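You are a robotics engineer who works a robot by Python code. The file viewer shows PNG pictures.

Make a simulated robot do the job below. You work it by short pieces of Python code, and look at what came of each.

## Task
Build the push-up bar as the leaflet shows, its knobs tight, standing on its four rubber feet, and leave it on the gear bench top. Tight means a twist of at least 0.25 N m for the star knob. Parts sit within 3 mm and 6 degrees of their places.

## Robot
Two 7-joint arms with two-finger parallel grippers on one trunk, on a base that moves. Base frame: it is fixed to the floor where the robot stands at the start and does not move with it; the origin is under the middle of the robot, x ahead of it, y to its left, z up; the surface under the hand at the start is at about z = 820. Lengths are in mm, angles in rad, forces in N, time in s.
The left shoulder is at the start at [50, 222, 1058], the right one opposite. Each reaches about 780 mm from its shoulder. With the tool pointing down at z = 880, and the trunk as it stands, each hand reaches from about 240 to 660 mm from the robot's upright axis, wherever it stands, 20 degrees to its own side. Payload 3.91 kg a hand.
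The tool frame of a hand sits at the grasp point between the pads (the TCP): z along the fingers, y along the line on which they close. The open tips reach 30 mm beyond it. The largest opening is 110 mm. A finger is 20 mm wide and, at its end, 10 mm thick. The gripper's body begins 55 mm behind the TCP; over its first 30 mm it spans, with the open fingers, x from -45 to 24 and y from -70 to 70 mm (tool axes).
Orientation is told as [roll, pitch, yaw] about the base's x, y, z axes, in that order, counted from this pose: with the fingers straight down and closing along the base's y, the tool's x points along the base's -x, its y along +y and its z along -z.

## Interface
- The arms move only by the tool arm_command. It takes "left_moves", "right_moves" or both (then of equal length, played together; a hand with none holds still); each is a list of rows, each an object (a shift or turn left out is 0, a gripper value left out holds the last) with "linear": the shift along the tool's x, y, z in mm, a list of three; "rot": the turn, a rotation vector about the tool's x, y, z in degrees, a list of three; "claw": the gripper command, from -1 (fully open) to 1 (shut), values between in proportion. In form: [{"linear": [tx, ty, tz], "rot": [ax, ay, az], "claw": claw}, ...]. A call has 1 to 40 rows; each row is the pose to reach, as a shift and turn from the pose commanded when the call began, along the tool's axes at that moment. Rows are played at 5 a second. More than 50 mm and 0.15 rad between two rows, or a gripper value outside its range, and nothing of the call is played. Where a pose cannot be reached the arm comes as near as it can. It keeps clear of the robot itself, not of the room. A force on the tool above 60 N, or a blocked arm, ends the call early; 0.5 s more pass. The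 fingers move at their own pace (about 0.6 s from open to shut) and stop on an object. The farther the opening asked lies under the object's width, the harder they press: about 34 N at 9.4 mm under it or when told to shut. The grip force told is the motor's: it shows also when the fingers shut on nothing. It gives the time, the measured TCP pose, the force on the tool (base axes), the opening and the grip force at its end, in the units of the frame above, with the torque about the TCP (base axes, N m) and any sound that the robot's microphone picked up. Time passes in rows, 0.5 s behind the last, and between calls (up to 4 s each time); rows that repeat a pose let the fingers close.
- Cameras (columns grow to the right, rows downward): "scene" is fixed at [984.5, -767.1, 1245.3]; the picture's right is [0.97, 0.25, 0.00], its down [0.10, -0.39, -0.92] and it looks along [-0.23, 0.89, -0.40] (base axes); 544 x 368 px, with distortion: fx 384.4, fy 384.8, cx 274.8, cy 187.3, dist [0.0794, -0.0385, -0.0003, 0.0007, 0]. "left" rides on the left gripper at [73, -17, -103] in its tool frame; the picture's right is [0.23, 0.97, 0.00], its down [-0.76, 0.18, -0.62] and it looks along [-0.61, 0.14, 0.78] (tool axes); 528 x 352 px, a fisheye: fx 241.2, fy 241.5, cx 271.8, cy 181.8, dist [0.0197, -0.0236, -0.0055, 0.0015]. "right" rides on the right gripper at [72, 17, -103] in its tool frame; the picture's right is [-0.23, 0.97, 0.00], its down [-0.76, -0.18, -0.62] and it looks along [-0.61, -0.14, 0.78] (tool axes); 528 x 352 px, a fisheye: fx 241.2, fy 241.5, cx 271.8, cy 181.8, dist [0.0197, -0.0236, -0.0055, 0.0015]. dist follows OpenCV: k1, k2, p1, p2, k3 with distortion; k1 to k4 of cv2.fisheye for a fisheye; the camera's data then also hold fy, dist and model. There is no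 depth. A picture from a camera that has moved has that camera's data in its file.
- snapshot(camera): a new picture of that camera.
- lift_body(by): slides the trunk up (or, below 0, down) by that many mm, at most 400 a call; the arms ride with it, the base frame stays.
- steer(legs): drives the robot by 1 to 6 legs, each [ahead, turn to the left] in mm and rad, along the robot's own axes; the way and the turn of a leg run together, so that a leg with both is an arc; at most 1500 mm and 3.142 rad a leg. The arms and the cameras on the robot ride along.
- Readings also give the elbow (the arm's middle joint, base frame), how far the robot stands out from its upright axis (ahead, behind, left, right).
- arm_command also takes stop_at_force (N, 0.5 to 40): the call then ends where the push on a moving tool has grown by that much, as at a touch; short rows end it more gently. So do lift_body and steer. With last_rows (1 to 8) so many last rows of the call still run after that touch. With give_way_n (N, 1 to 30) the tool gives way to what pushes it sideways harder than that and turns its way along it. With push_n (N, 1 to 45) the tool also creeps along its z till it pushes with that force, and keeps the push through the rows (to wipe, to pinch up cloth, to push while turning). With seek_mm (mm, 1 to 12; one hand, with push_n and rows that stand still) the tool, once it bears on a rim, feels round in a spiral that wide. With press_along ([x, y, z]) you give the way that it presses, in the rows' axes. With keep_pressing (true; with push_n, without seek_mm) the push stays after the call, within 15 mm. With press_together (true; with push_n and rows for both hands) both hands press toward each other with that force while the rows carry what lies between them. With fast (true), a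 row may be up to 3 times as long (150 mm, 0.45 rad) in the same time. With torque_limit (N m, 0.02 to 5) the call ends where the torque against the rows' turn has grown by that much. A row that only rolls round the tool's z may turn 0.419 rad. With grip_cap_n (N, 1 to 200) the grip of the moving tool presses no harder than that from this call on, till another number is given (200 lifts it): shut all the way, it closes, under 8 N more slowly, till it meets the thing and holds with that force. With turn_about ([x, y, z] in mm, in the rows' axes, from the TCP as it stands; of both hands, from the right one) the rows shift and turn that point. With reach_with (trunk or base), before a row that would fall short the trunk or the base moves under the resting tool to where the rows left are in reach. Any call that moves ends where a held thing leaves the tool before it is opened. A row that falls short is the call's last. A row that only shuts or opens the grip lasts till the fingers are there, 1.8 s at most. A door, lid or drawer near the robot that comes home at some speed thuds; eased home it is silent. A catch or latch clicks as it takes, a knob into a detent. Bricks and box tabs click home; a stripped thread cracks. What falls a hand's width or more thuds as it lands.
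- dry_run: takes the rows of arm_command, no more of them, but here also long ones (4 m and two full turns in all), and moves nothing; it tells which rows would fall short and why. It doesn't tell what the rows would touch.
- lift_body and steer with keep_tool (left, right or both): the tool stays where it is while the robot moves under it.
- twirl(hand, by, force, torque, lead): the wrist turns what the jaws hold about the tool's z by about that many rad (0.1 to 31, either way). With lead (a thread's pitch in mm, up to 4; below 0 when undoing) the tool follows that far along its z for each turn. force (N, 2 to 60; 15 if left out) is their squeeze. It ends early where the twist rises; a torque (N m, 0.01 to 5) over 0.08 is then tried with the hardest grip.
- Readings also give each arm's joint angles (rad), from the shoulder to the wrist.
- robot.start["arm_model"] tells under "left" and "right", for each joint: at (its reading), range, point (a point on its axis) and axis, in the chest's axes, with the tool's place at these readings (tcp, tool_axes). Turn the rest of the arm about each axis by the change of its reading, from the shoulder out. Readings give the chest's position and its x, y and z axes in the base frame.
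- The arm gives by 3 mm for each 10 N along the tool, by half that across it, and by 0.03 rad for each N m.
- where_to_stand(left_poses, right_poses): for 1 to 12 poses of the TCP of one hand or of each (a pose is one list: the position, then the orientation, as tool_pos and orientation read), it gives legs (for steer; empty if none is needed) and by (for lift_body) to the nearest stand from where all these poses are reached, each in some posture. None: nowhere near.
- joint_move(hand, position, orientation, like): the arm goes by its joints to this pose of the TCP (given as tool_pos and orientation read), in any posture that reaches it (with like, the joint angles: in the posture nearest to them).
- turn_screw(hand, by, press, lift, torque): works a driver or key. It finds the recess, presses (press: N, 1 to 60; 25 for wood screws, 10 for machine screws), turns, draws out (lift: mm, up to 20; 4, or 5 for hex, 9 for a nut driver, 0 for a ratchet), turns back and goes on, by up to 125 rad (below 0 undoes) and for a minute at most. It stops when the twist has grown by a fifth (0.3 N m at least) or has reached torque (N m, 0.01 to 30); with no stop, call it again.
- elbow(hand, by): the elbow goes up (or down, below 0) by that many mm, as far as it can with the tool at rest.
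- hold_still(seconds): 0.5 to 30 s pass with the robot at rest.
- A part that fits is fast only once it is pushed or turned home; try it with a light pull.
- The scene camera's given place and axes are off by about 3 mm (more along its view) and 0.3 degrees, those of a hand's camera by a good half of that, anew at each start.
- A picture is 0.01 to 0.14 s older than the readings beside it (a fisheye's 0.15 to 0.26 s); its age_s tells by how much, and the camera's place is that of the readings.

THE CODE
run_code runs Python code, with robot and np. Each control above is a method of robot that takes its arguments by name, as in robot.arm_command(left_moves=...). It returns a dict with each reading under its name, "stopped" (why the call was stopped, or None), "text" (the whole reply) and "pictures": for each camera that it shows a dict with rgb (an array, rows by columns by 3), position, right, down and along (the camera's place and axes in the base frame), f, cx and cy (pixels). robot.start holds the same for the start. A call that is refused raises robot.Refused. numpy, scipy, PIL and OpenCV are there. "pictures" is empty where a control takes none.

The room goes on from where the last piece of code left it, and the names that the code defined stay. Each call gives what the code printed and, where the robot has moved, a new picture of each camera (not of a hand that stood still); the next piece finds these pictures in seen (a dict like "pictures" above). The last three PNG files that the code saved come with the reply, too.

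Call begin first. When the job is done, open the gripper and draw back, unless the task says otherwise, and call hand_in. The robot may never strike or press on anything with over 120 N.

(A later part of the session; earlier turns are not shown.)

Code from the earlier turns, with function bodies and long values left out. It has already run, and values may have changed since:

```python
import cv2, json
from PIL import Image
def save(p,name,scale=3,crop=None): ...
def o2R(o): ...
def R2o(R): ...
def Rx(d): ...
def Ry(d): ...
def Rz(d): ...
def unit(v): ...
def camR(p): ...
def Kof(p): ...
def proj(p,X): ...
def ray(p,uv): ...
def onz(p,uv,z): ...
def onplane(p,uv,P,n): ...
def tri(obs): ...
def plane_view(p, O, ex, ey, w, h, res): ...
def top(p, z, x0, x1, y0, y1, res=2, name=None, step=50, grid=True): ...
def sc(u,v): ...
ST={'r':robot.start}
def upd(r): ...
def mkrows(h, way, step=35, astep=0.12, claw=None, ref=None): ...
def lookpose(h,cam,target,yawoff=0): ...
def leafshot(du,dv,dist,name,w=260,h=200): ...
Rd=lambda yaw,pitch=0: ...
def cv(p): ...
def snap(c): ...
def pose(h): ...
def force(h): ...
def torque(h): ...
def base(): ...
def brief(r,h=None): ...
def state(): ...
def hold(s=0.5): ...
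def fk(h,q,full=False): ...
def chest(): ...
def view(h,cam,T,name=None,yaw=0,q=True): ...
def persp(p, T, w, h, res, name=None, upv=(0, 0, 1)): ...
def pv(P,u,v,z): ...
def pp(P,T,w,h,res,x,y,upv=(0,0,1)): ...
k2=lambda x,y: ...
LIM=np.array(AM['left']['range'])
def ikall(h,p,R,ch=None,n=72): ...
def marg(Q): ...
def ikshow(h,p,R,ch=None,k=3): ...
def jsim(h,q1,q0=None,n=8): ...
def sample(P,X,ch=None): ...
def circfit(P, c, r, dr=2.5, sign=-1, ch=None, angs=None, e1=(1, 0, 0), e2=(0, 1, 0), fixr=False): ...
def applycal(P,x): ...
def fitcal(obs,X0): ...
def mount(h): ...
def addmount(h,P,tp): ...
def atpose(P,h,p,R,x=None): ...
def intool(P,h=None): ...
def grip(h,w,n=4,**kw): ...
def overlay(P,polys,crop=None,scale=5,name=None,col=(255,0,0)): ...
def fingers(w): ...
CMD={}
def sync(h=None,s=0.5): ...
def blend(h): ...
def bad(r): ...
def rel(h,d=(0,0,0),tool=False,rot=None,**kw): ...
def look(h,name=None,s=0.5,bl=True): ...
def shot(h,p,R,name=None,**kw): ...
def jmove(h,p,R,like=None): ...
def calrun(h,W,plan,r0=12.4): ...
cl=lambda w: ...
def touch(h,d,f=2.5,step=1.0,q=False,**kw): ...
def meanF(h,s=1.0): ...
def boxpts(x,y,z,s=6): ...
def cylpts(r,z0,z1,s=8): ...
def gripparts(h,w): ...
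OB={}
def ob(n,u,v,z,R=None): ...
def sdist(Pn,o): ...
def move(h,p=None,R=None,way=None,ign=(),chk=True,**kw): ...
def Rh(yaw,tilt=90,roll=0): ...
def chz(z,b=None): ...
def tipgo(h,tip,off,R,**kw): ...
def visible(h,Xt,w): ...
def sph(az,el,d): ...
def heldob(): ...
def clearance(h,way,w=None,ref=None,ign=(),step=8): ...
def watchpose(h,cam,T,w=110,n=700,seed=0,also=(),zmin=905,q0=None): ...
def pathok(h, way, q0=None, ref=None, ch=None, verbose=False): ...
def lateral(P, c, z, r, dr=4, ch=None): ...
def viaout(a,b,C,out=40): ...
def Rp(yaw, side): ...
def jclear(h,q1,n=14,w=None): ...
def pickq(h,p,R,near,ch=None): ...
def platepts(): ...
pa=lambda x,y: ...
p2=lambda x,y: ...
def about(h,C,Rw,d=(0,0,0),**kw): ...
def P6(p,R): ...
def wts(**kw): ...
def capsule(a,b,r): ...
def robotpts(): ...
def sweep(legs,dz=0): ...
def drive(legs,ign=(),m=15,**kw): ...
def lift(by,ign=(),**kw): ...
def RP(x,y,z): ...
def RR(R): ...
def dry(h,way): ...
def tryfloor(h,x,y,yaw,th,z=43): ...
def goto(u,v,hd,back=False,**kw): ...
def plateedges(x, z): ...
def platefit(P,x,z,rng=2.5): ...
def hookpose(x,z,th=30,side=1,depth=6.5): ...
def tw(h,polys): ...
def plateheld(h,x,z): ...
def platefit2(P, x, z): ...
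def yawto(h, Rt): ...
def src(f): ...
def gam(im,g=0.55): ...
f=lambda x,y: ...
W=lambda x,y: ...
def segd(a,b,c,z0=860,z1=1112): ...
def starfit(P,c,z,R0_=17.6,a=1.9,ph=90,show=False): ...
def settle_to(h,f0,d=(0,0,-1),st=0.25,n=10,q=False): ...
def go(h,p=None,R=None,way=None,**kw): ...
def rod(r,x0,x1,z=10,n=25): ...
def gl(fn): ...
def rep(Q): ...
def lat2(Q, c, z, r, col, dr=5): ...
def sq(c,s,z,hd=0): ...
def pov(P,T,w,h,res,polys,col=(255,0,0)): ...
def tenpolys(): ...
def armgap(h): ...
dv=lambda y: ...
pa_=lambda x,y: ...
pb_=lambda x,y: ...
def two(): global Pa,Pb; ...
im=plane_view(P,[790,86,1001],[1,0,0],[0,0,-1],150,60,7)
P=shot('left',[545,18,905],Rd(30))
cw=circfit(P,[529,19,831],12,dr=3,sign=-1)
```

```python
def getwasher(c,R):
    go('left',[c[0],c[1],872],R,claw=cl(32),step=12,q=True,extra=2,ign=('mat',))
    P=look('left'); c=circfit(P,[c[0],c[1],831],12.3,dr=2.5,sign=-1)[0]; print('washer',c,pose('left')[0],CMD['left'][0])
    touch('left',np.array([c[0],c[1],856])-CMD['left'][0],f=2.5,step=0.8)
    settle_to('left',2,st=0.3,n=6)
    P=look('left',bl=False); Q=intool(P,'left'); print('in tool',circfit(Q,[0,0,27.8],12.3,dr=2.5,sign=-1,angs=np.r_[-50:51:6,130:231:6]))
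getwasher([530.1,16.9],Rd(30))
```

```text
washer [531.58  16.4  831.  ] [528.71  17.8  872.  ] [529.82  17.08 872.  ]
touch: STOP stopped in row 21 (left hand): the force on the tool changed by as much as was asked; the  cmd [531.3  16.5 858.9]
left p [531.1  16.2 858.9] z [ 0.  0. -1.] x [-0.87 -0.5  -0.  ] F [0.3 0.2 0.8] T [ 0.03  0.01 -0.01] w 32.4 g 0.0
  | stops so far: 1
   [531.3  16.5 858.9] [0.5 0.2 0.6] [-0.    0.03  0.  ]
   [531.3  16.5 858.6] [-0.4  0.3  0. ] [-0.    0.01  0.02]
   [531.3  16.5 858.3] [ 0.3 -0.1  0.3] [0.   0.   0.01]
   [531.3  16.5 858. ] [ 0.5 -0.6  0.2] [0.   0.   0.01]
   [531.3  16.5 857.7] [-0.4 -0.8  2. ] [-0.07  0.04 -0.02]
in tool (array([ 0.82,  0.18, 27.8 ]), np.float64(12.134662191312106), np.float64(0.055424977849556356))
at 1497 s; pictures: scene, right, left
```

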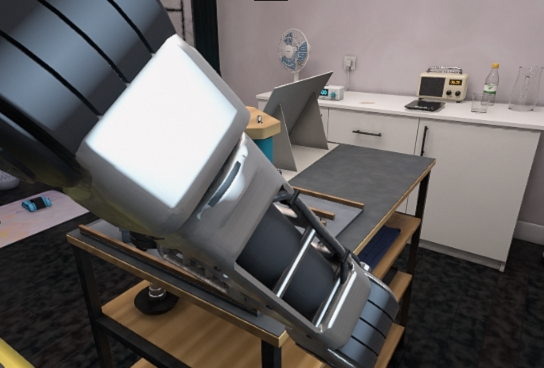

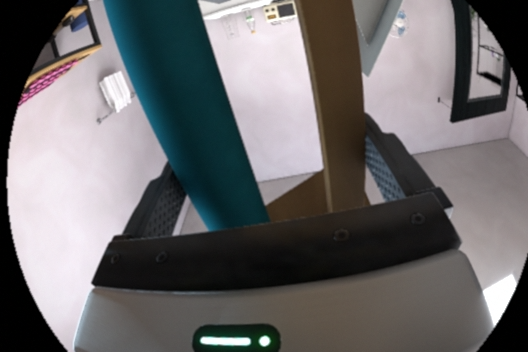

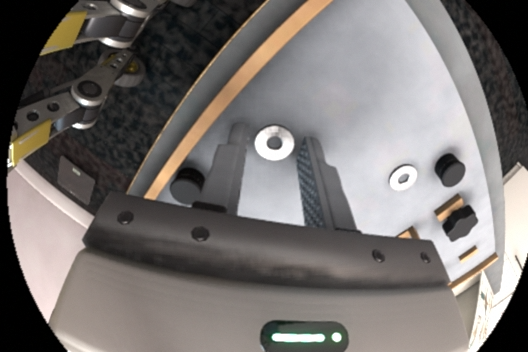

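```python
grip('left',18,n=8,grip_cap_n=4); grip('left',18,n=3)
rel('left',(0,0,6),step=0.6,chk=False,q=True); rel('left',(0,0,20),step=3,chk=False)
P=look('left'); Q=intool(P,'left'); wo=circfit(Q,[0.8,0,27.8],4.5,dr=2,sign=1); print(wo,circfit(Q,[0.8,0,27.8],12.2,dr=2.5,sign=-1,angs=np.r_[-50:51:6,130:231:6])); save(P,'l.png',6,crop=(215,95,335,185))
```

```text
left p [531.8  17.5 858.3] z [-0.  0. -1.] x [-0.87 -0.5  -0.  ] F [-0.2 -0.8  5.1] T [-0.06  0.01 -0.01] w 23.5 g 2.7
  | stops so far: 1
left p [531.8  17.5 858.3] z [-0.  0. -1.] x [-0.87 -0.5  -0.  ] F [ 0.1 -0.6  6. ] T [-0.09 -0.02 -0.01] w 23.5 g 2.4
  | stops so far: 1
left p [531.   16.4 885.2] z [-0.  0. -1.] x [-0.87 -0.5   0.  ] F [-0.9  0.   0.4] T [-0.02 -0.01  0.  ] w 23.3 g 2.7
  | stops so far: 1
(array([ 2.09,  0.22, 27.8 ]), np.float64(4.9436474939243755), np.float64(0.09319677161467865)) (array([ 1.13,  0.25, 27.8 ]), np.float64(12.190289839826427), np.float64(0.09635291834728399))
at 1507 s; pictures: scene, right, left, l.png
```

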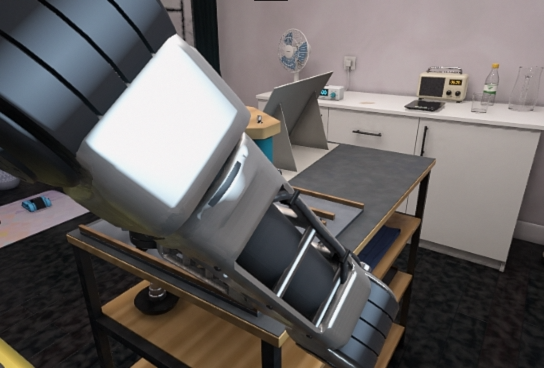

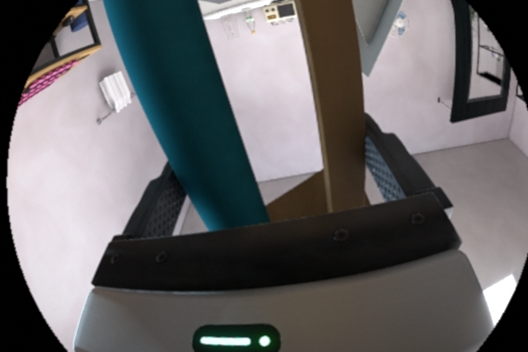

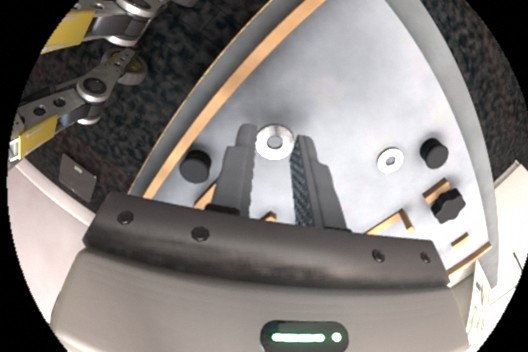

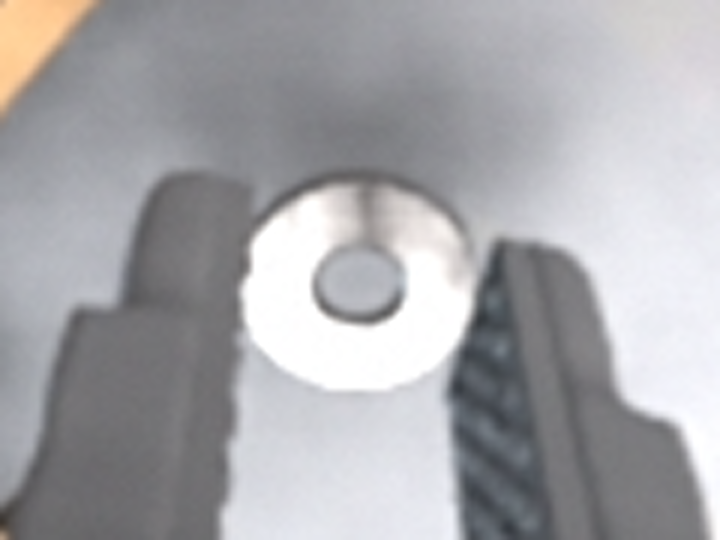

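```python
wl=[([560,30,1000],None),([640,50,1170],None),([795,70,1165],Rd(30))]
pathok('left',wl,verbose=True)
go('left',way=wl,step=16,q=True); print(ST['r']['left_grip_width'])
Ps=[look('left')]
go('left',np.array([823,86,1160])+sph(-20,0,32),Rd(-20),step=8,astep=0.06,q=True) if False else None
go('left',np.array([823,86,1160])+sph(90,0,30),Rd(90),step=8,astep=0.06,q=True) if dry('left',[(np.array([823,86,1160])+sph(90,0,30),Rd(90))])[0].startswith('every') else print('no')
Ps.append(look('left'))
Image.fromarray(np.hstack([top(Q,1099.3,790,860,50,120,res=7,step=10) for Q in Ps])).save('a.png'); print([Q['position'] for Q in Ps])
```

```text
[ 560.   30. 1000.] [ 1.15  0.94 -1.2   2.03  1.36 -1.7  -0.01] [ 324. -133. 1158.]
   [ 640.   50. 1170.] [ 1.6   0.61 -1.17  1.81  1.7  -1.97  0.19] [ 397.  -56. 1245.]
   [ 795.   70. 1165.] [ 1.75  0.15 -1.39  1.43  1.72 -1.8   0.27] [ 529.  -19. 1286.]
path ok: margin 0.04, lowest elbow 1119, end q [ 1.75  0.15 -1.39  1.43  1.72 -1.8   0.27]
23.3
[array([ 741.9 ,   18.18, 1266.4 ]), array([ 841.16,   43.67, 1261.52])]
at 1521 s; pictures: scene, right, left, a.png
```

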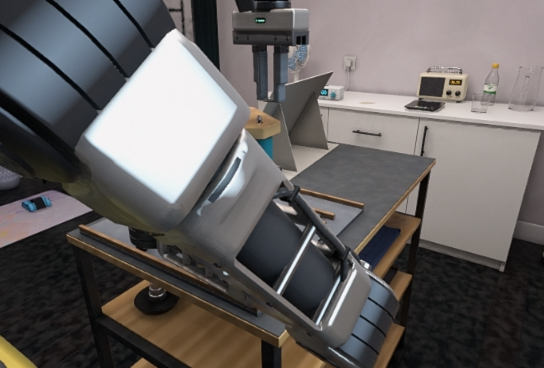

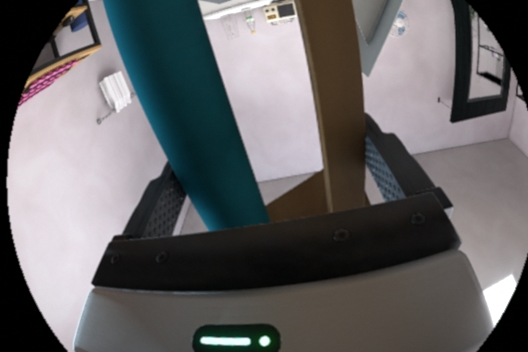

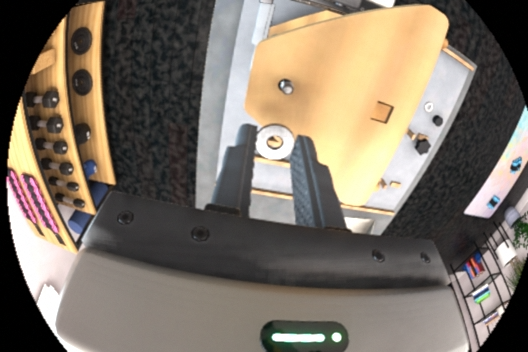

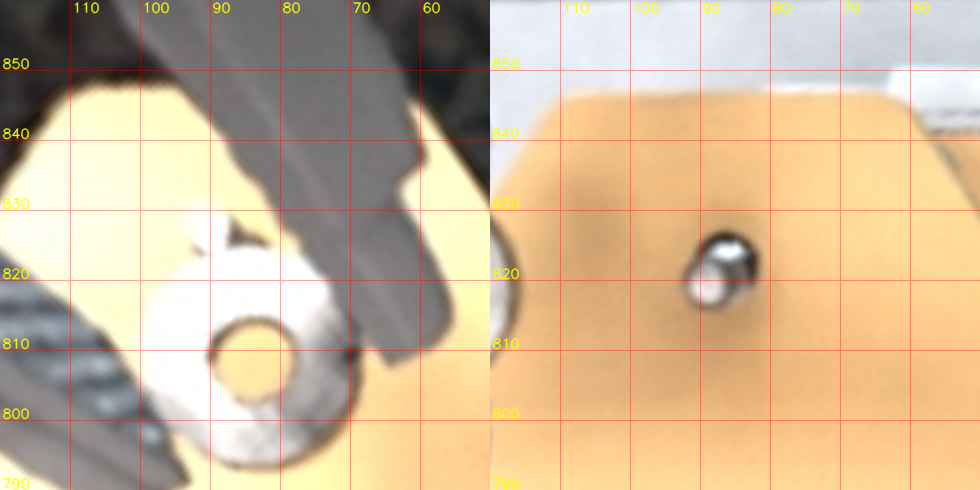

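```python
Ry_=Rd(35); go('left',np.array([821,86,1152])+sph(35,0,32),Ry_,step=8,astep=0.06,q=True); P=look('left')
top(P,1110.6,800,842,65,107,res=14,step=5,name='a.png'); print(P['position'],pose('left')[0],CMD['left'][0])
print(platefit2(P,[745,86.5,-0.3],1099.3))
print(circfit(intool(P,'left'),[0.8,0,27.8],12.2,dr=2.5,sign=-1,angs=np.r_[-50:51:6,130:231:6]))
```

```text
[ 798.9    48.3  1253.39] [ 848.49  104.54 1151.7 ] [ 847.47  104.39 1151.94]
plate2 [746.88  85.41   1.91] res 0.84 32
[746.88  85.41   1.91]
(array([ 1.12,  0.24, 27.8 ]), np.float64(11.787487901840379), np.float64(0.10628648340125757))
at 1528 s; pictures: scene, right, left, a.png
```

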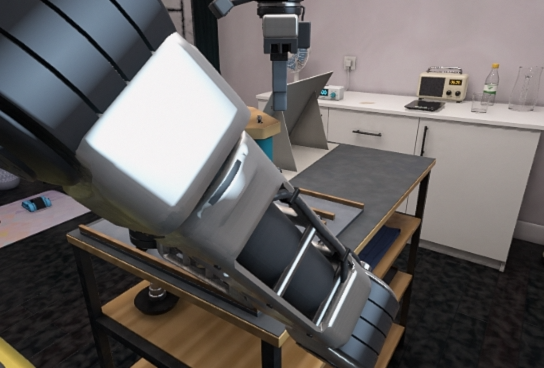

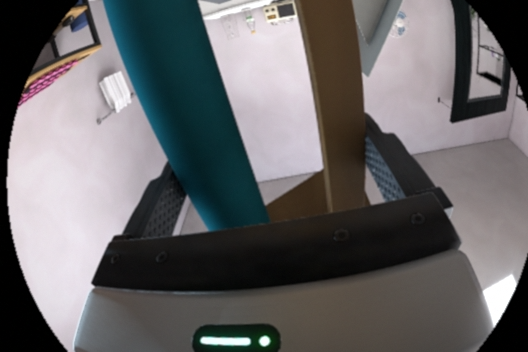

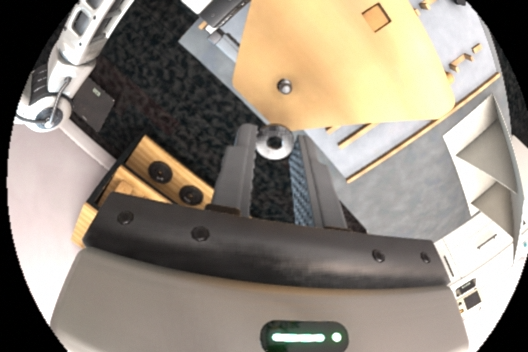

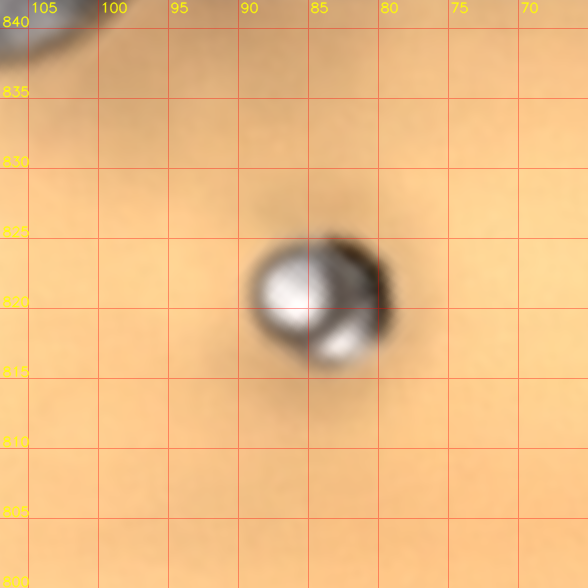

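```python
S1=np.array([821.1,85.7,1110.6]); offW=np.array([1.1,0.2,29.8])
def circ(c,r,n=24): return [np.array(c,float)+r*np.array([np.cos(t),np.sin(t),0]) for t in np.linspace(0,2*np.pi,n+1)]
go('left',S1+[0,0,2.7]-Ry_@offW,Ry_,step=4,q=True,chk=False)
def wview(S):
    P=look('left',bl=False); Q=intool(P,'left'); p,R=pose('left'); zt=(p[2]+CMD['left'][0][2])/2-S[2]
    im=plane_view(Q,[1.1,0.2,zt],[0,1,0],[-1,0,0],34,34,22).copy()
    cv2.circle(im,(374,374),int(3.6*22),(255,0,0),1,cv2.LINE_AA); cv2.drawMarker(im,(374,374),(255,0,0)); Image.fromarray(im).save('a.png')
    print('tool z of tip %.1f'%zt,'stud in tool by readings',(R.T@(S-p)).round(1),p,CMD['left'][0]); return Q
Q=wview(S1)
```

```text
tool z of tip 32.1 stud in tool by readings [ 2.2  0.  31.7] [ 822.92   86.96 1142.3 ] [ 822.12   86.17 1143.1 ]
at 1533 s; pictures: scene, left, a.png
```

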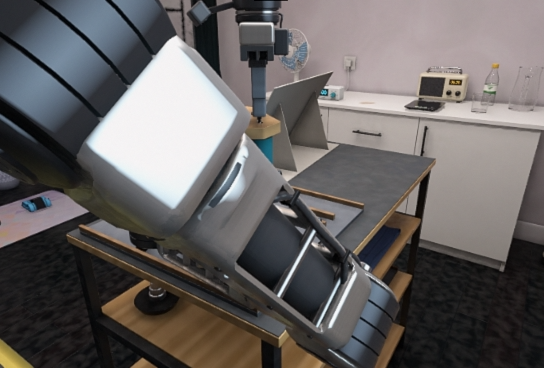

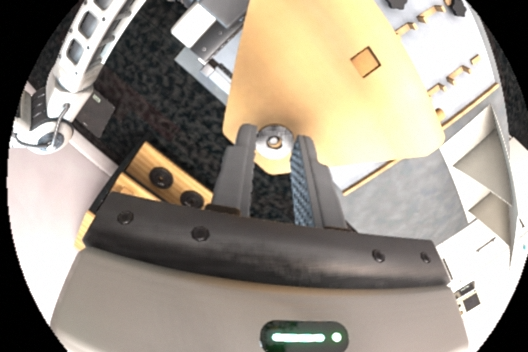

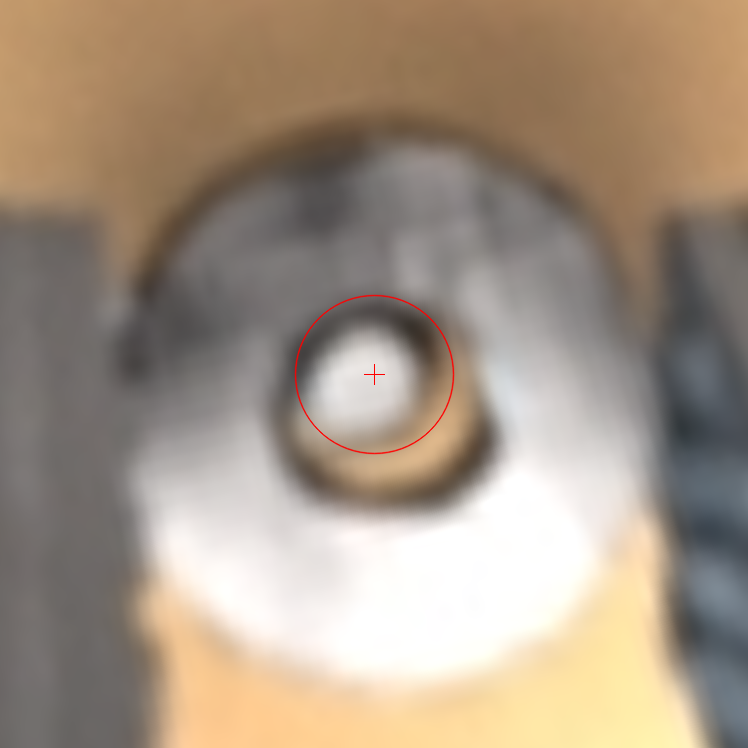

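```python
touch('left',Ry_@np.array([-0.1,-0.4,0])+[0,0,-7],f=1.8,step=0.5)
Q=wview(S1)
```

```text
touch: no contact cmd [ 822.4   85.9 1136.1]
left p [ 821.4   86.3 1134.8] z [ 0. -0. -1.] x [-0.82 -0.57 -0.  ] F [-0.3  0.4 -0.4] T [-0.01  0.01  0.  ] w 22.1 g 3.4
  | stops so far: 1
tool z of tip 24.8 stud in tool by readings [ 0.7 -0.3 24.2] [ 821.44   86.34 1134.8 ] [ 822.43   85.9  1136.1 ]
at 1540 s; pictures: scene, right, left, a.png
```

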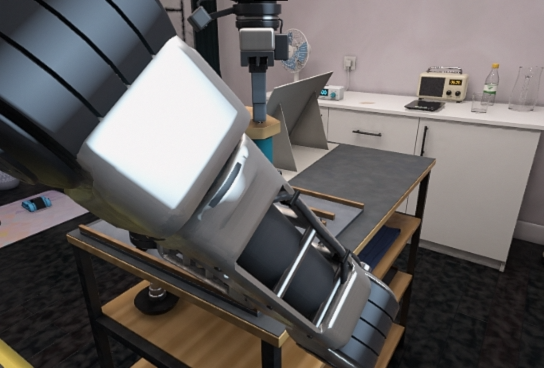

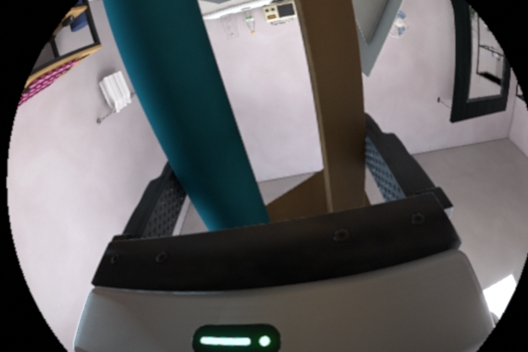

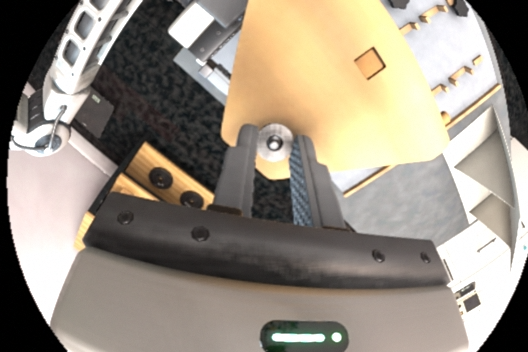

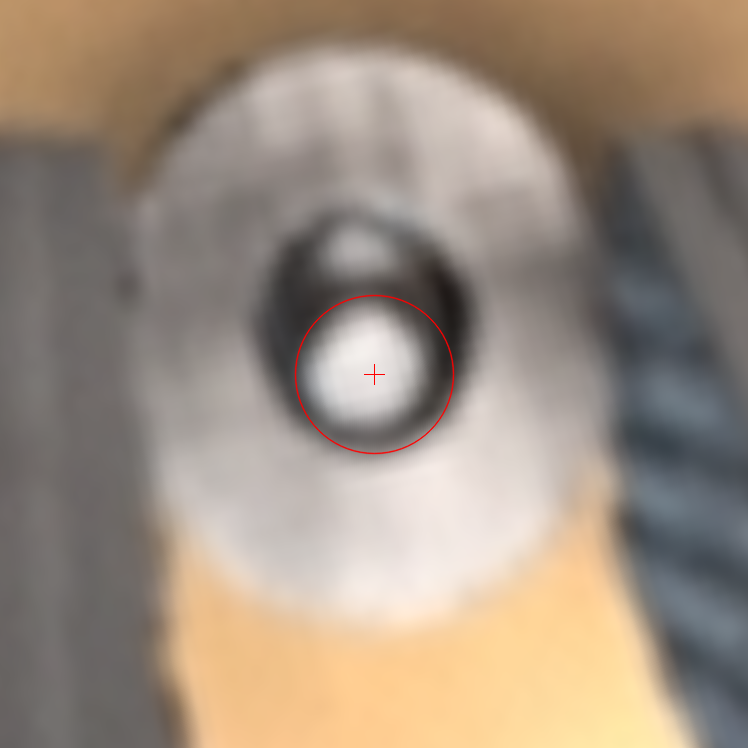

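```python
touch('left',(0,0,-5.5),f=1.8,step=0.5)
grip('left',36,n=6)
rel('left',(0,0,25),step=5,q=True,chk=False)
P=shot('left',np.array([821,86,1160])+sph(35,0,20),Ry_,claw=cl(56),extra=3); top(P,1101.3,795,847,60,112,res=14,step=5,name='a.png')
print(circfit(P,[821.5,86,1101.3],12,dr=2.5,sign=1,ch=(1,0,-1)))
```

```text
touch: STOP stopped in row 7 (left hand): the force on the tool changed by as much as was asked; the c cmd [ 822.4   85.9 1132.1]
left p [ 823.    86.1 1132.1] z [ 0. -0. -1.] x [-0.82 -0.57 -0.  ] F [ 0.8 -0.1 -0.3] T [0.04 0.   0.  ] w 22.1 g 4.3
  | stops so far: 1
left p [ 823.    86.2 1132.1] z [ 0. -0. -1.] x [-0.82 -0.57 -0.  ] F [ 0.2 -0.5  0.7] T [-0.05  0.   -0.07] w 36.1 g 0.0
  | stops so far: 1
(array([ 821.27,   85.89, 1101.3 ]), np.float64(12.02805469817232), np.float64(0.141012931397289))
at 1549 s; pictures: scene, right, left, a.png
```

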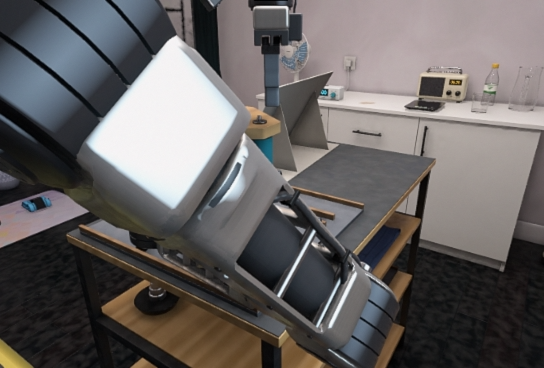

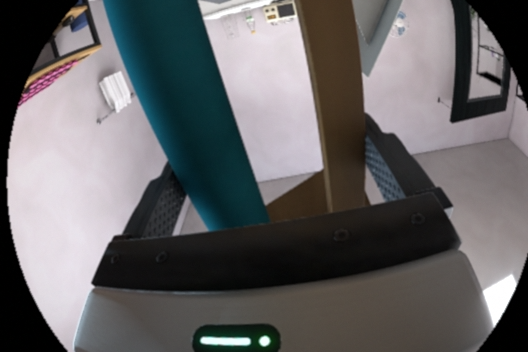

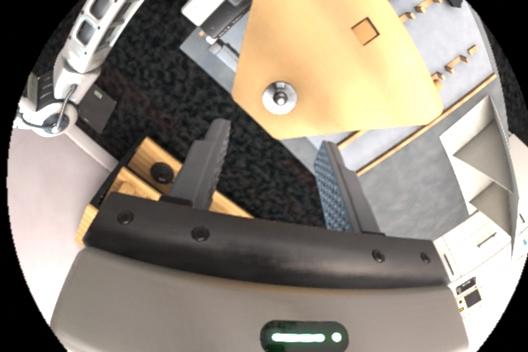

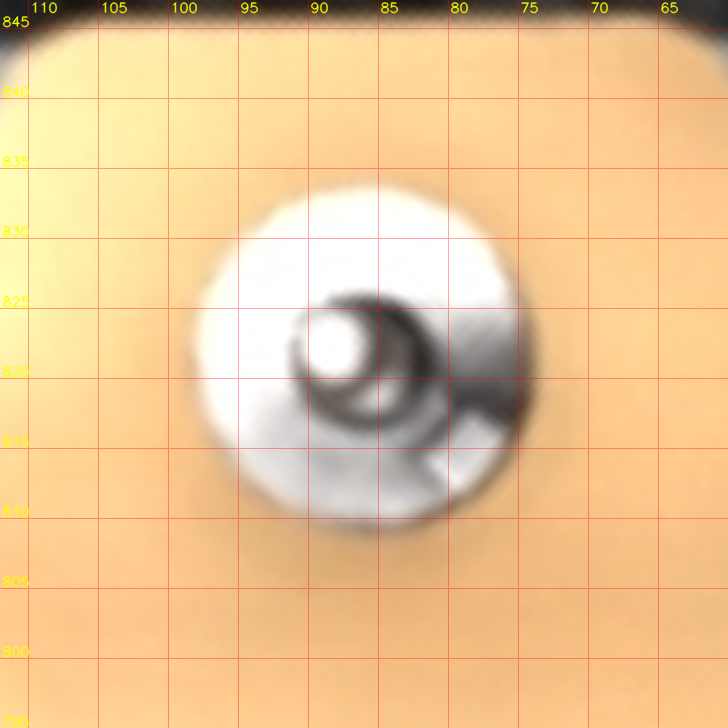

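```python
print(LIM)
ob('stud',(816,827),(81,91),(1081,1111))
Rk=Rd(94.5)
go('left',way=[([700,70,1170],Rd(50)),([560,100,1080],Rd(75)),([460,215,935],Rk)],q=True,claw=cl(47),step=30)
P=look('left'); k,_=starfit(P,(459.8,191.6),852.5,ph=94.5); print(k,P['position']); top(P,852.5,425,515,150,230,res=9,name='t.png',step=10)
```

```text
[[-1.15  2.97]
 [-0.4   2.57]
 [-2.57  2.57]
 [ 0.03  2.51]
 [-2.86  2.86]
 [-2.01  2.01]
 [-3.    3.  ]]
[462.57 191.6   17.93   1.75  94.53] [ 483.59  144.59 1036.65]
at 1557 s; pictures: scene, right, left, t.png
```

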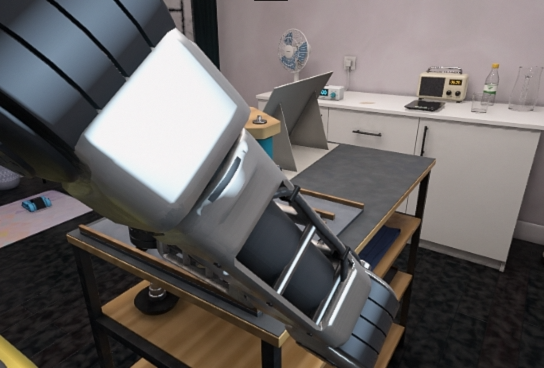

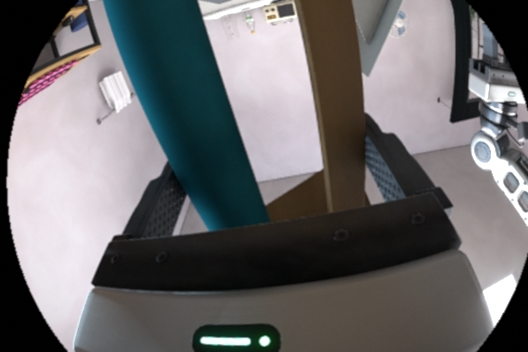

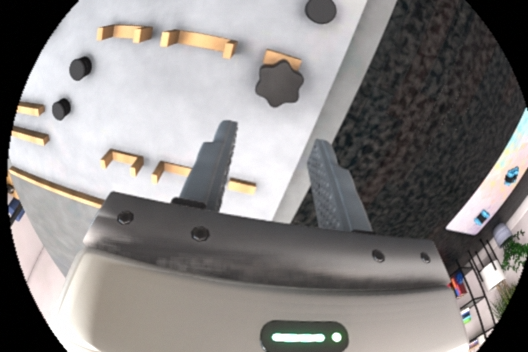

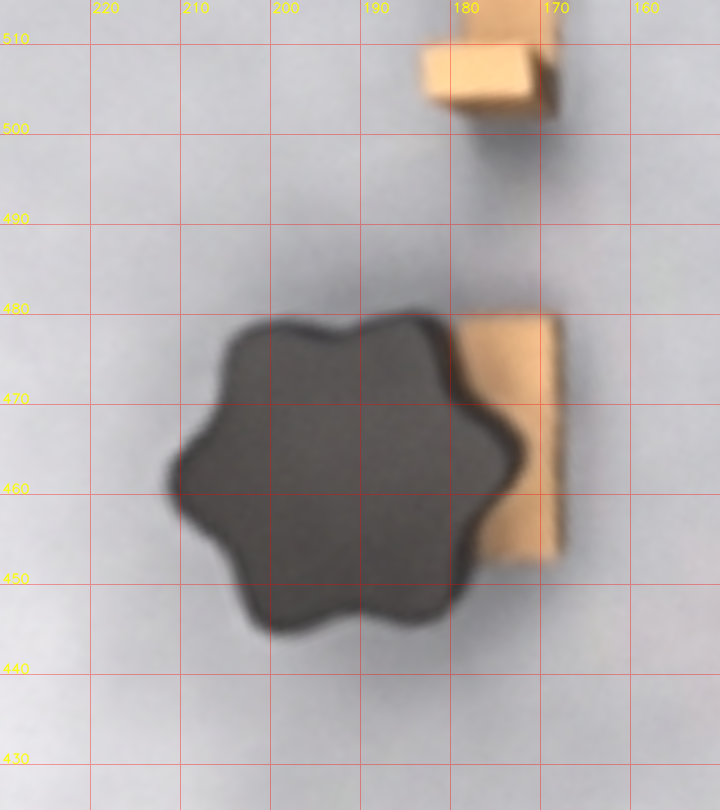

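```python
def knobtool(zt,c=(0,0),ph=0):
    P=look('left',bl=False); Q=intool(P,'left'); x,res=starfit(Q,c,zt,ph=ph); print('knob in tool',x,res); return Q,x
def kshow(Q,zt,x=None):
    im=plane_view(Q,[0,0,zt],[0,1,0],[-1,0,0],64,56,12).copy(); cv2.drawMarker(im,(384,336),(255,0,0))
    if x is not None:
        for t in np.radians(np.arange(0,360,5)):
            r=x[2]+x[3]*np.cos(6*(t-np.radians(x[4]))); cv2.circle(im,(int(384+12*(x[1]+r*np.sin(t))),int(336-12*(x[0]+r*np.cos(t)))),1,(0,255,0),-1)
    Image.fromarray(gam(im,0.7)).save('a.png')
go('left',[461,192,888],Rk,q=True,step=10,ign=('knob1',))
Q,x=knobtool(pose('left')[0][2]-852.5); kshow(Q,pose('left')[0][2]-852.5,x); print(pose('left')[0])
```

```text
knob in tool [ 0.27 -0.45 17.38  1.97 -0.46] 0.2
[459.35 191.59 889.5 ]
at 1561 s; pictures: scene, right, left, a.png
```

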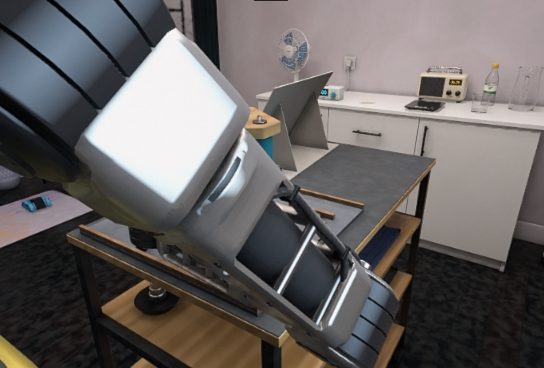

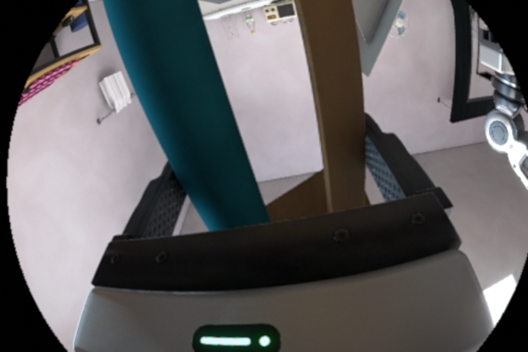

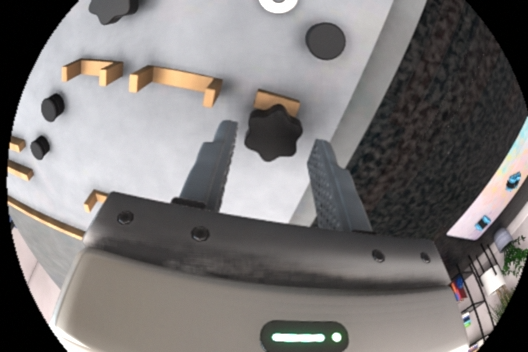

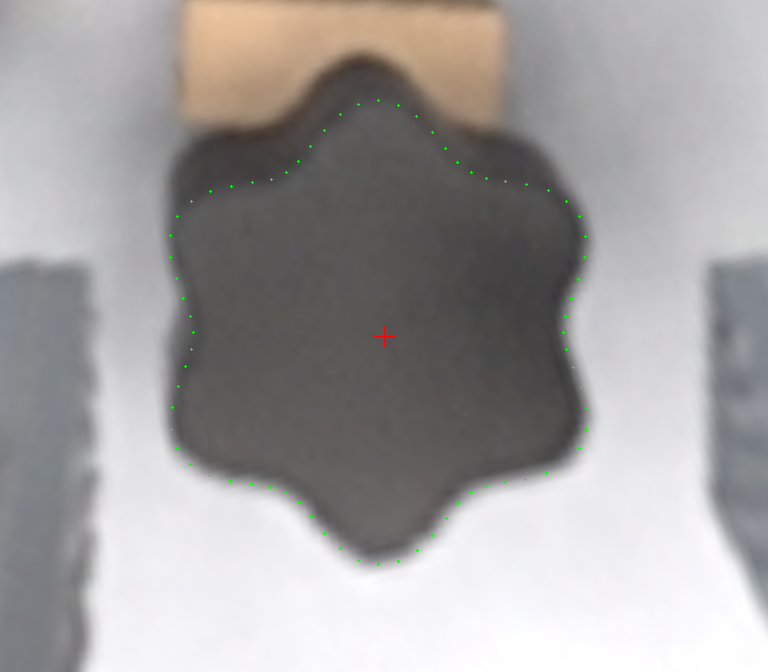

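```python
touch('left',np.array([460.3,191.6,869])-CMD['left'][0],f=2.5,step=1.5)
Q,x=knobtool(pose('left')[0][2]-852.5)
grip('left',15,n=8,grip_cap_n=20); zk=pose('left')[0][2]-852.5; print('top at tool z',zk,CMD['left'][0])
rel('left',(0,0,40),step=6,chk=False); OB.pop('knob1')
Q,x=knobtool(zk); kshow(Q,zk,x)
```

```text
touch: no contact cmd [460.3 191.6 869. ]
left p [460.5 191.8 870.9] z [-0. -0. -1.] x [ 0.08 -1.    0.  ] F [0.2 0.3 0. ] T [ 0.01  0.   -0.01] w 47.0 g 0.1
  | stops so far: 1
knob in tool [-0.47 -0.59 17.44  1.94  0.18] 0.15
left p [460.5 191.8 870.9] z [-0. -0. -1.] x [ 0.08 -1.    0.  ] F [-0.1 -0.   0.3] T [ 0.    0.   -0.01] w 34.9 g 18.3
  | stops so far: 1
top at tool z 18.399999999999977 [460.3 191.6 869. ]
left p [460.2 189.8 912. ] z [-0. -0. -1.] x [ 0.08 -1.    0.  ] F [-0.2  0.3  0.4] T [ 0.01 -0.01  0.01] w 34.9 g 18.0
  | stops so far: 1
knob in tool [-0.73  0.35 17.46  1.92  0.95] 0.19
at 1573 s; pictures: scene, left, a.png
```

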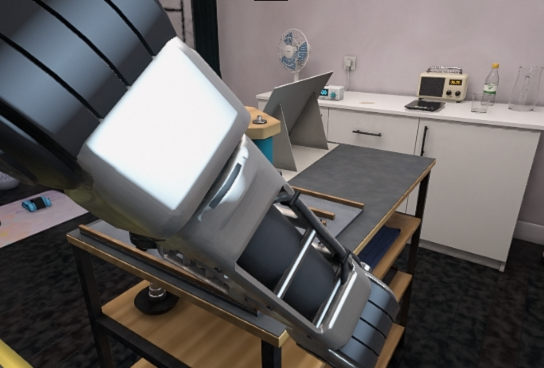

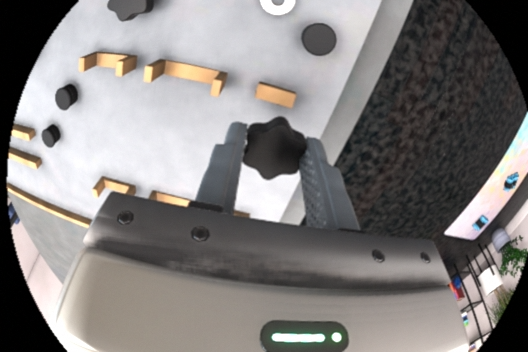

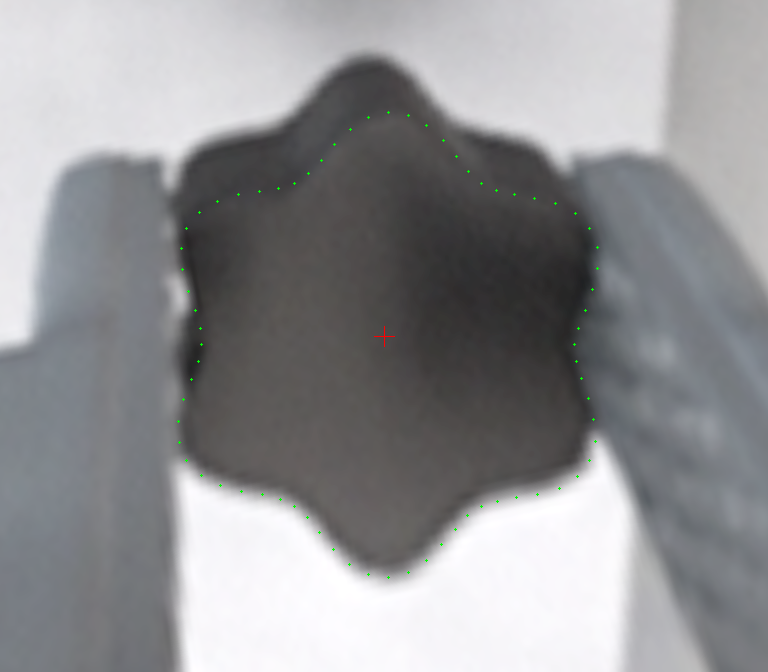

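```python
offK=np.array([-0.7,0.3,42.0]); Rs_=Rd(140); pk=S1+[0,0,8]-Rs_@offK
wl=[([520,130,1050],Rd(95)),([660,80,1185],Rd(110)),(pk+[0,0,20],Rs_),(pk,Rs_)]
pathok('left',wl,verbose=True)
print(dry('left',wl+[(None,Rd(60)),(None,Rd(-20)),(None,Rd(-110))]))
go('left',way=wl[:3],q=True,step=25); go('left',way=wl[3:],q=True,step=6); state()
P=look('left',bl=False); top(P,1101.3,790,855,53,118,res=11,step=5,name='a.png'); print(pose('left')[0],CMD['left'][0])
```

```text
[ 520.  130. 1050.] [ 1.63  0.85 -1.62  1.57  1.61 -1.57  0.81] [ 343.  -98. 1241.]
   [ 660.   80. 1185.] [ 1.97  0.55 -1.63  1.63  1.92 -1.7   1.45] [ 415.  -66. 1331.]
   [ 822.   85. 1181.] [ 2.02  0.04 -1.73  1.25  2.04 -1.59  2.05] [ 563.  -41. 1356.]
   [ 822.   85. 1161.] [ 1.99  0.04 -1.75  1.28  2.02 -1.55  2.07] [ 560.  -37. 1348.]
path ok: margin 0.26, lowest elbow 1186, end q [ 1.99  0.04 -1.75  1.28  2.02 -1.55  2.07]
('left hand would fall short: row 31, 32, 33 (row 31: joint 5, 7 at its end (1 is at the shoulder); short by 1.0 mm and 0.942 rad; another posture of the arm reaches the last pose; with reach_with the robot looks for a place from which the rows are in reach)', 33)
base [ 776.64 -359.75   89.99] out [505.0, 293.0, 293.0, 353.0] trunk [-471.0, 11.0] chest [ 775.69 -360.08 1229.1 ]
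left [1.881, 0.054, -1.592, 1.279, 1.874, -1.658, 2.108] elbow [ 558.68  -26.24 1317.6 ]
right [0.628, 0.332, -1.499, 1.934, -0.916, -1.534, 1.506] elbow [1075.88 -140.27  995.6 ]
[ 822.49   86.38 1162.5 ] [ 821.83   85.48 1160.6 ]
at 1582 s; pictures: scene, right, left, a.png
```

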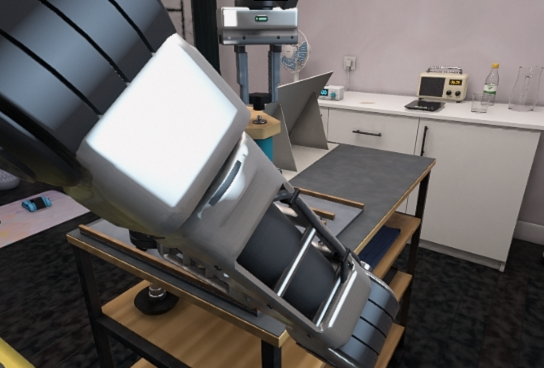

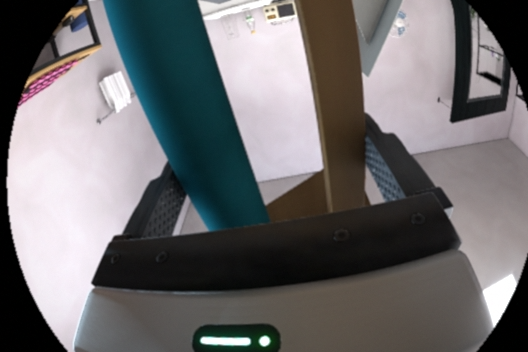

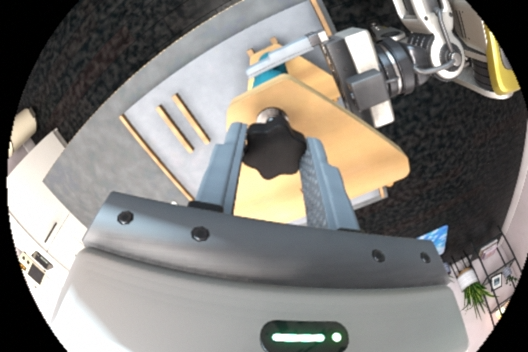

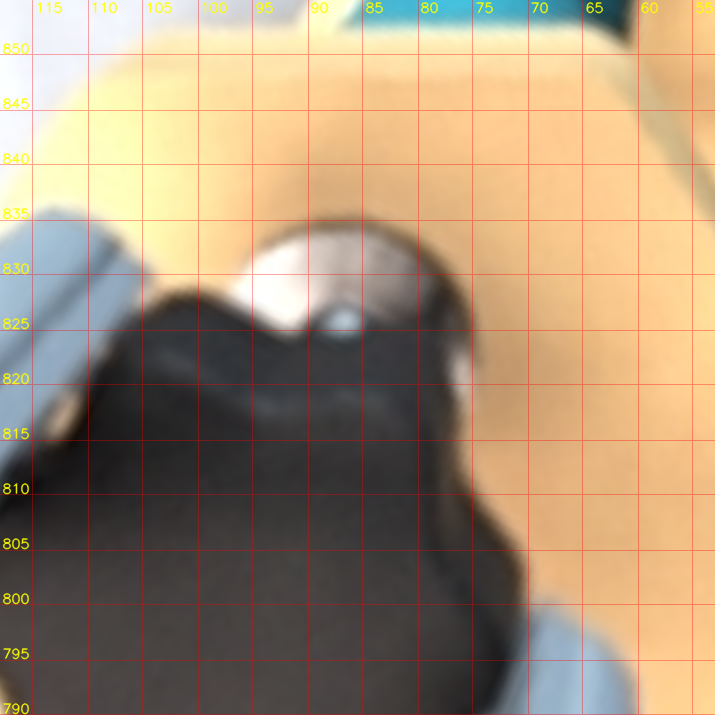

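```python
touch('left',(0.6,0.7,-16),f=3,step=0.5)
settle_to('left',3,st=0.3,n=8); print(pose('left')[0], 'right F',force('right'))
P=look('left',bl=False); top(P,1101.3,790,855,53,118,res=11,step=5,name='a.png')
Ps=snap('scene'); save(Ps,'b.png',10,crop=(225,85,300,145))
```

```text
touch: STOP stopped in row 33 (left hand): the force on the tool changed by as much as was asked; the  cmd [ 822.3   86.  1147.7]
left p [ 821.9   87.1 1147.7] z [-0. -0. -1.] x [ 0.77 -0.64  0.  ] F [ 0.9 -0.3 -0.1] T [-0.03  0.01  0.02] w 34.9 g 17.8
  | stops so far: 1
   [ 822.3   86.  1147.7] [0.6 0.1 0.5] [0. 0. 0.]
   [ 822.3   86.  1147.4] [0.1 0.3 0.9] [-0.02  0.    0.04]
   [ 822.3   86.  1147.1] [ 0.5  0.7 -1. ] [-0.01 -0.01 -0.01]
   [ 822.3   86.  1146.8] [ 0.2 -0.8 -0.1] [-0.   -0.02  0.04]
   [ 822.3   86.  1146.5] [-0.4 -0.   1.9] [ 0.03 -0.01  0.01]
   [ 822.3   86.  1146.2] [-0.2 -0.8  3. ] [-0.03 -0.01  0.03]
[ 821.97   87.26 1147.7 ] right F [-0.13  0.06 -0.1 ]
at 1601 s; pictures: scene, right, left, a.png, b.png
```

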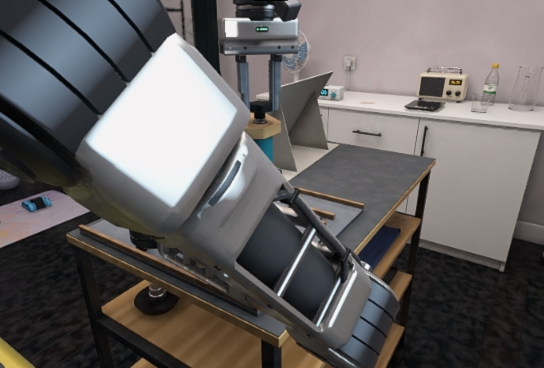

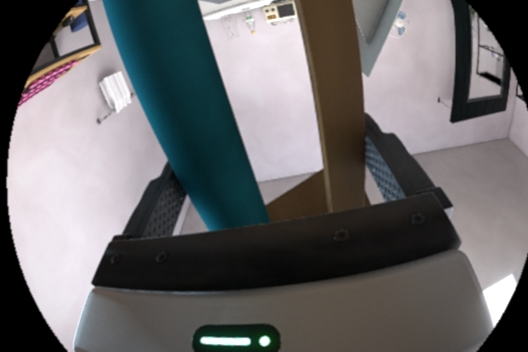

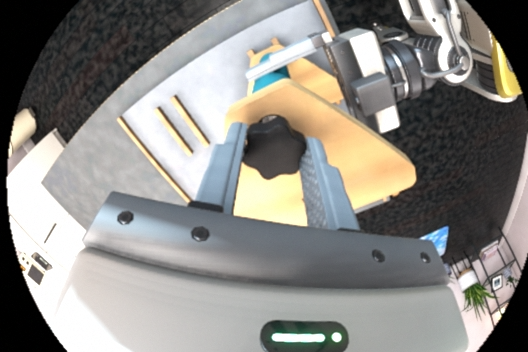

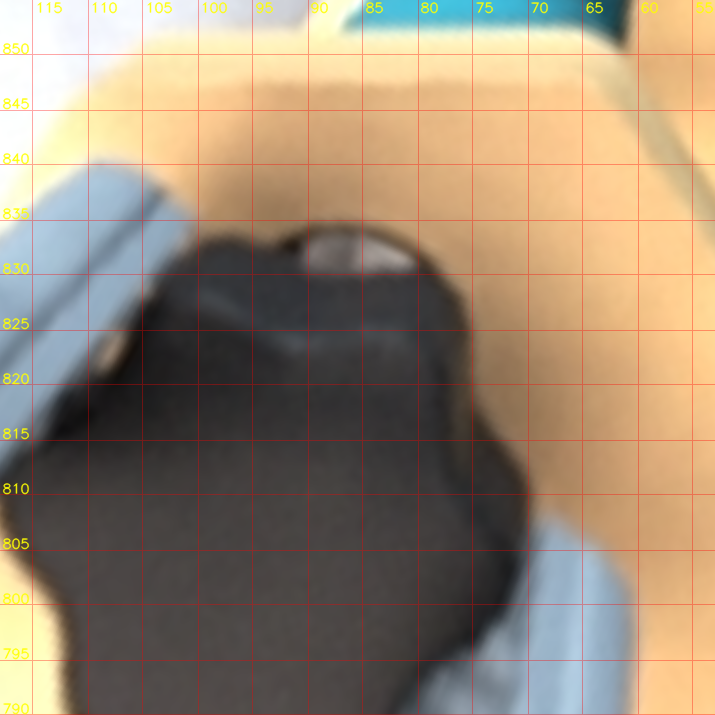

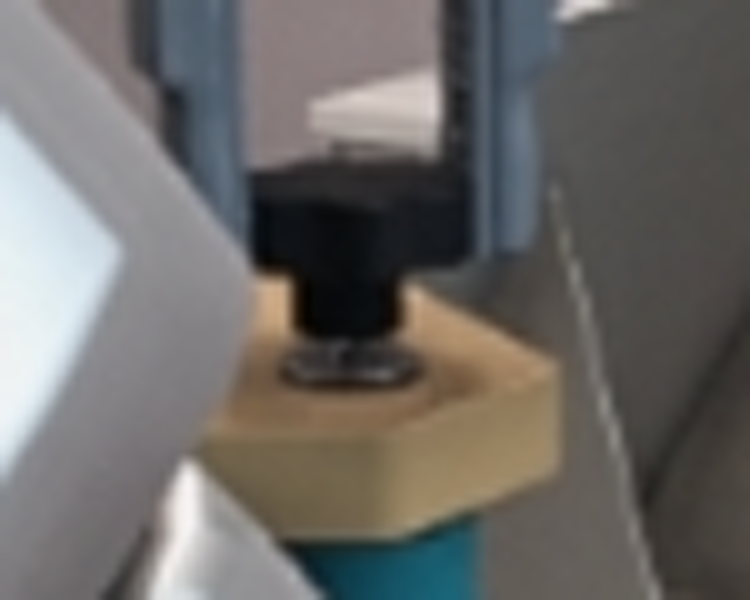

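```python
def roll(h,deg,step=12,c=(0,0,0),**kw):
    n=int(np.ceil(abs(deg)/step)); rows=[{'linear':[0,0,0],'rot':[0,0,float(deg*(i+1)/n)]} for i in range(n)]
    if any(c): kw['turn_about']=[float(x) for x in c]
    r=upd(robot.arm_command(**{h+'_moves':rows},**kw)); brief(r,h); print('q',r[h+'_joint angles']); sync(h); return r
print(robot.dry_run(left_moves=[{'rot':[0,0,20.*(i+1)]} for i in range(12)])['text'])
r=roll('left',120,c=(-0.7,0.3,0),push_n=5,torque_limit=0.2); print('right',force('right'),torque('right'))
if not r.get('stopped'):
    r=roll('left',120,c=(-0.7,0.3,0),push_n=5,torque_limit=0.2); print('right',force('right'),torque('right'))
```

```text
every row is in reach
left p [ 820.5   86.4 1147.8] z [ 0.  0. -1.] x [-0.94 -0.34 -0.  ] F [ 0.9 -0.2  6. ] T [-0.07 -0.02  0.04] w 34.6 g 18.0
  | stops so far: 1
q [1.735, 0.058, -1.429, 1.306, 1.691, -1.756, 0.052]
right [-0.69 -0.13 -0.5 ] [ 0.03 -0.04 -0.02]
left p [ 821.2   86.2 1147. ] z [ 0.01 -0.   -1.  ] x [0.17 0.98 0.  ] F [ 1.7 -0.3  4.4] T [-0.04 -0.    0.05] w 34.6 g 18.3
  | stops so far: 1
q [1.665, 0.042, -1.332, 1.297, 1.6, -1.826, -2.042]
right [-2.    1.21 -0.7 ] [ 0.01 -0.08 -0.04]
at 1609 s; pictures: scene, right, left
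```

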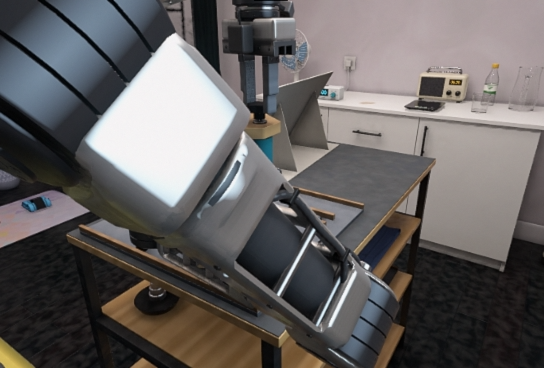

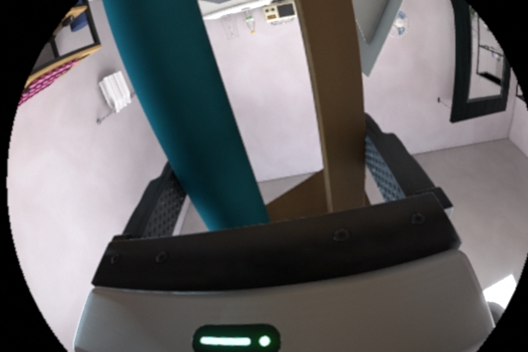

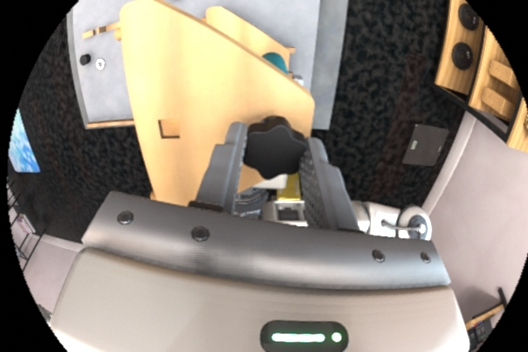

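```python
print(meanF('left',1),pose('left')[0])
for i in range(5):
    rel('left',(0,0,0.7),q=True,chk=False); f=meanF('left',1); print(f,pose('left')[0],'right',force('right'))
    if f[2]<-2: break
```

```text
[ 0.77 -0.69  4.8 ] [ 821.13   86.34 1147.  ]
[ 0.26 -0.76  2.1 ] [ 821.38   86.85 1147.1 ] right [-0.38  0.19  0.  ]
[ 1.19 -1.92  2.7 ] [ 821.38   86.85 1147.1 ] right [-0.23  0.98  0.3 ]
[ 0.1  -0.92  0.3 ] [ 821.54   86.69 1147.1 ] right [0.15 0.79 0.4 ]
[ 0.36 -1.04 -2.8 ] [ 822.35   87.08 1147.7 ] right [-1.27  0.62  0.6 ]
at 1618 s; pictures: scene, right
```

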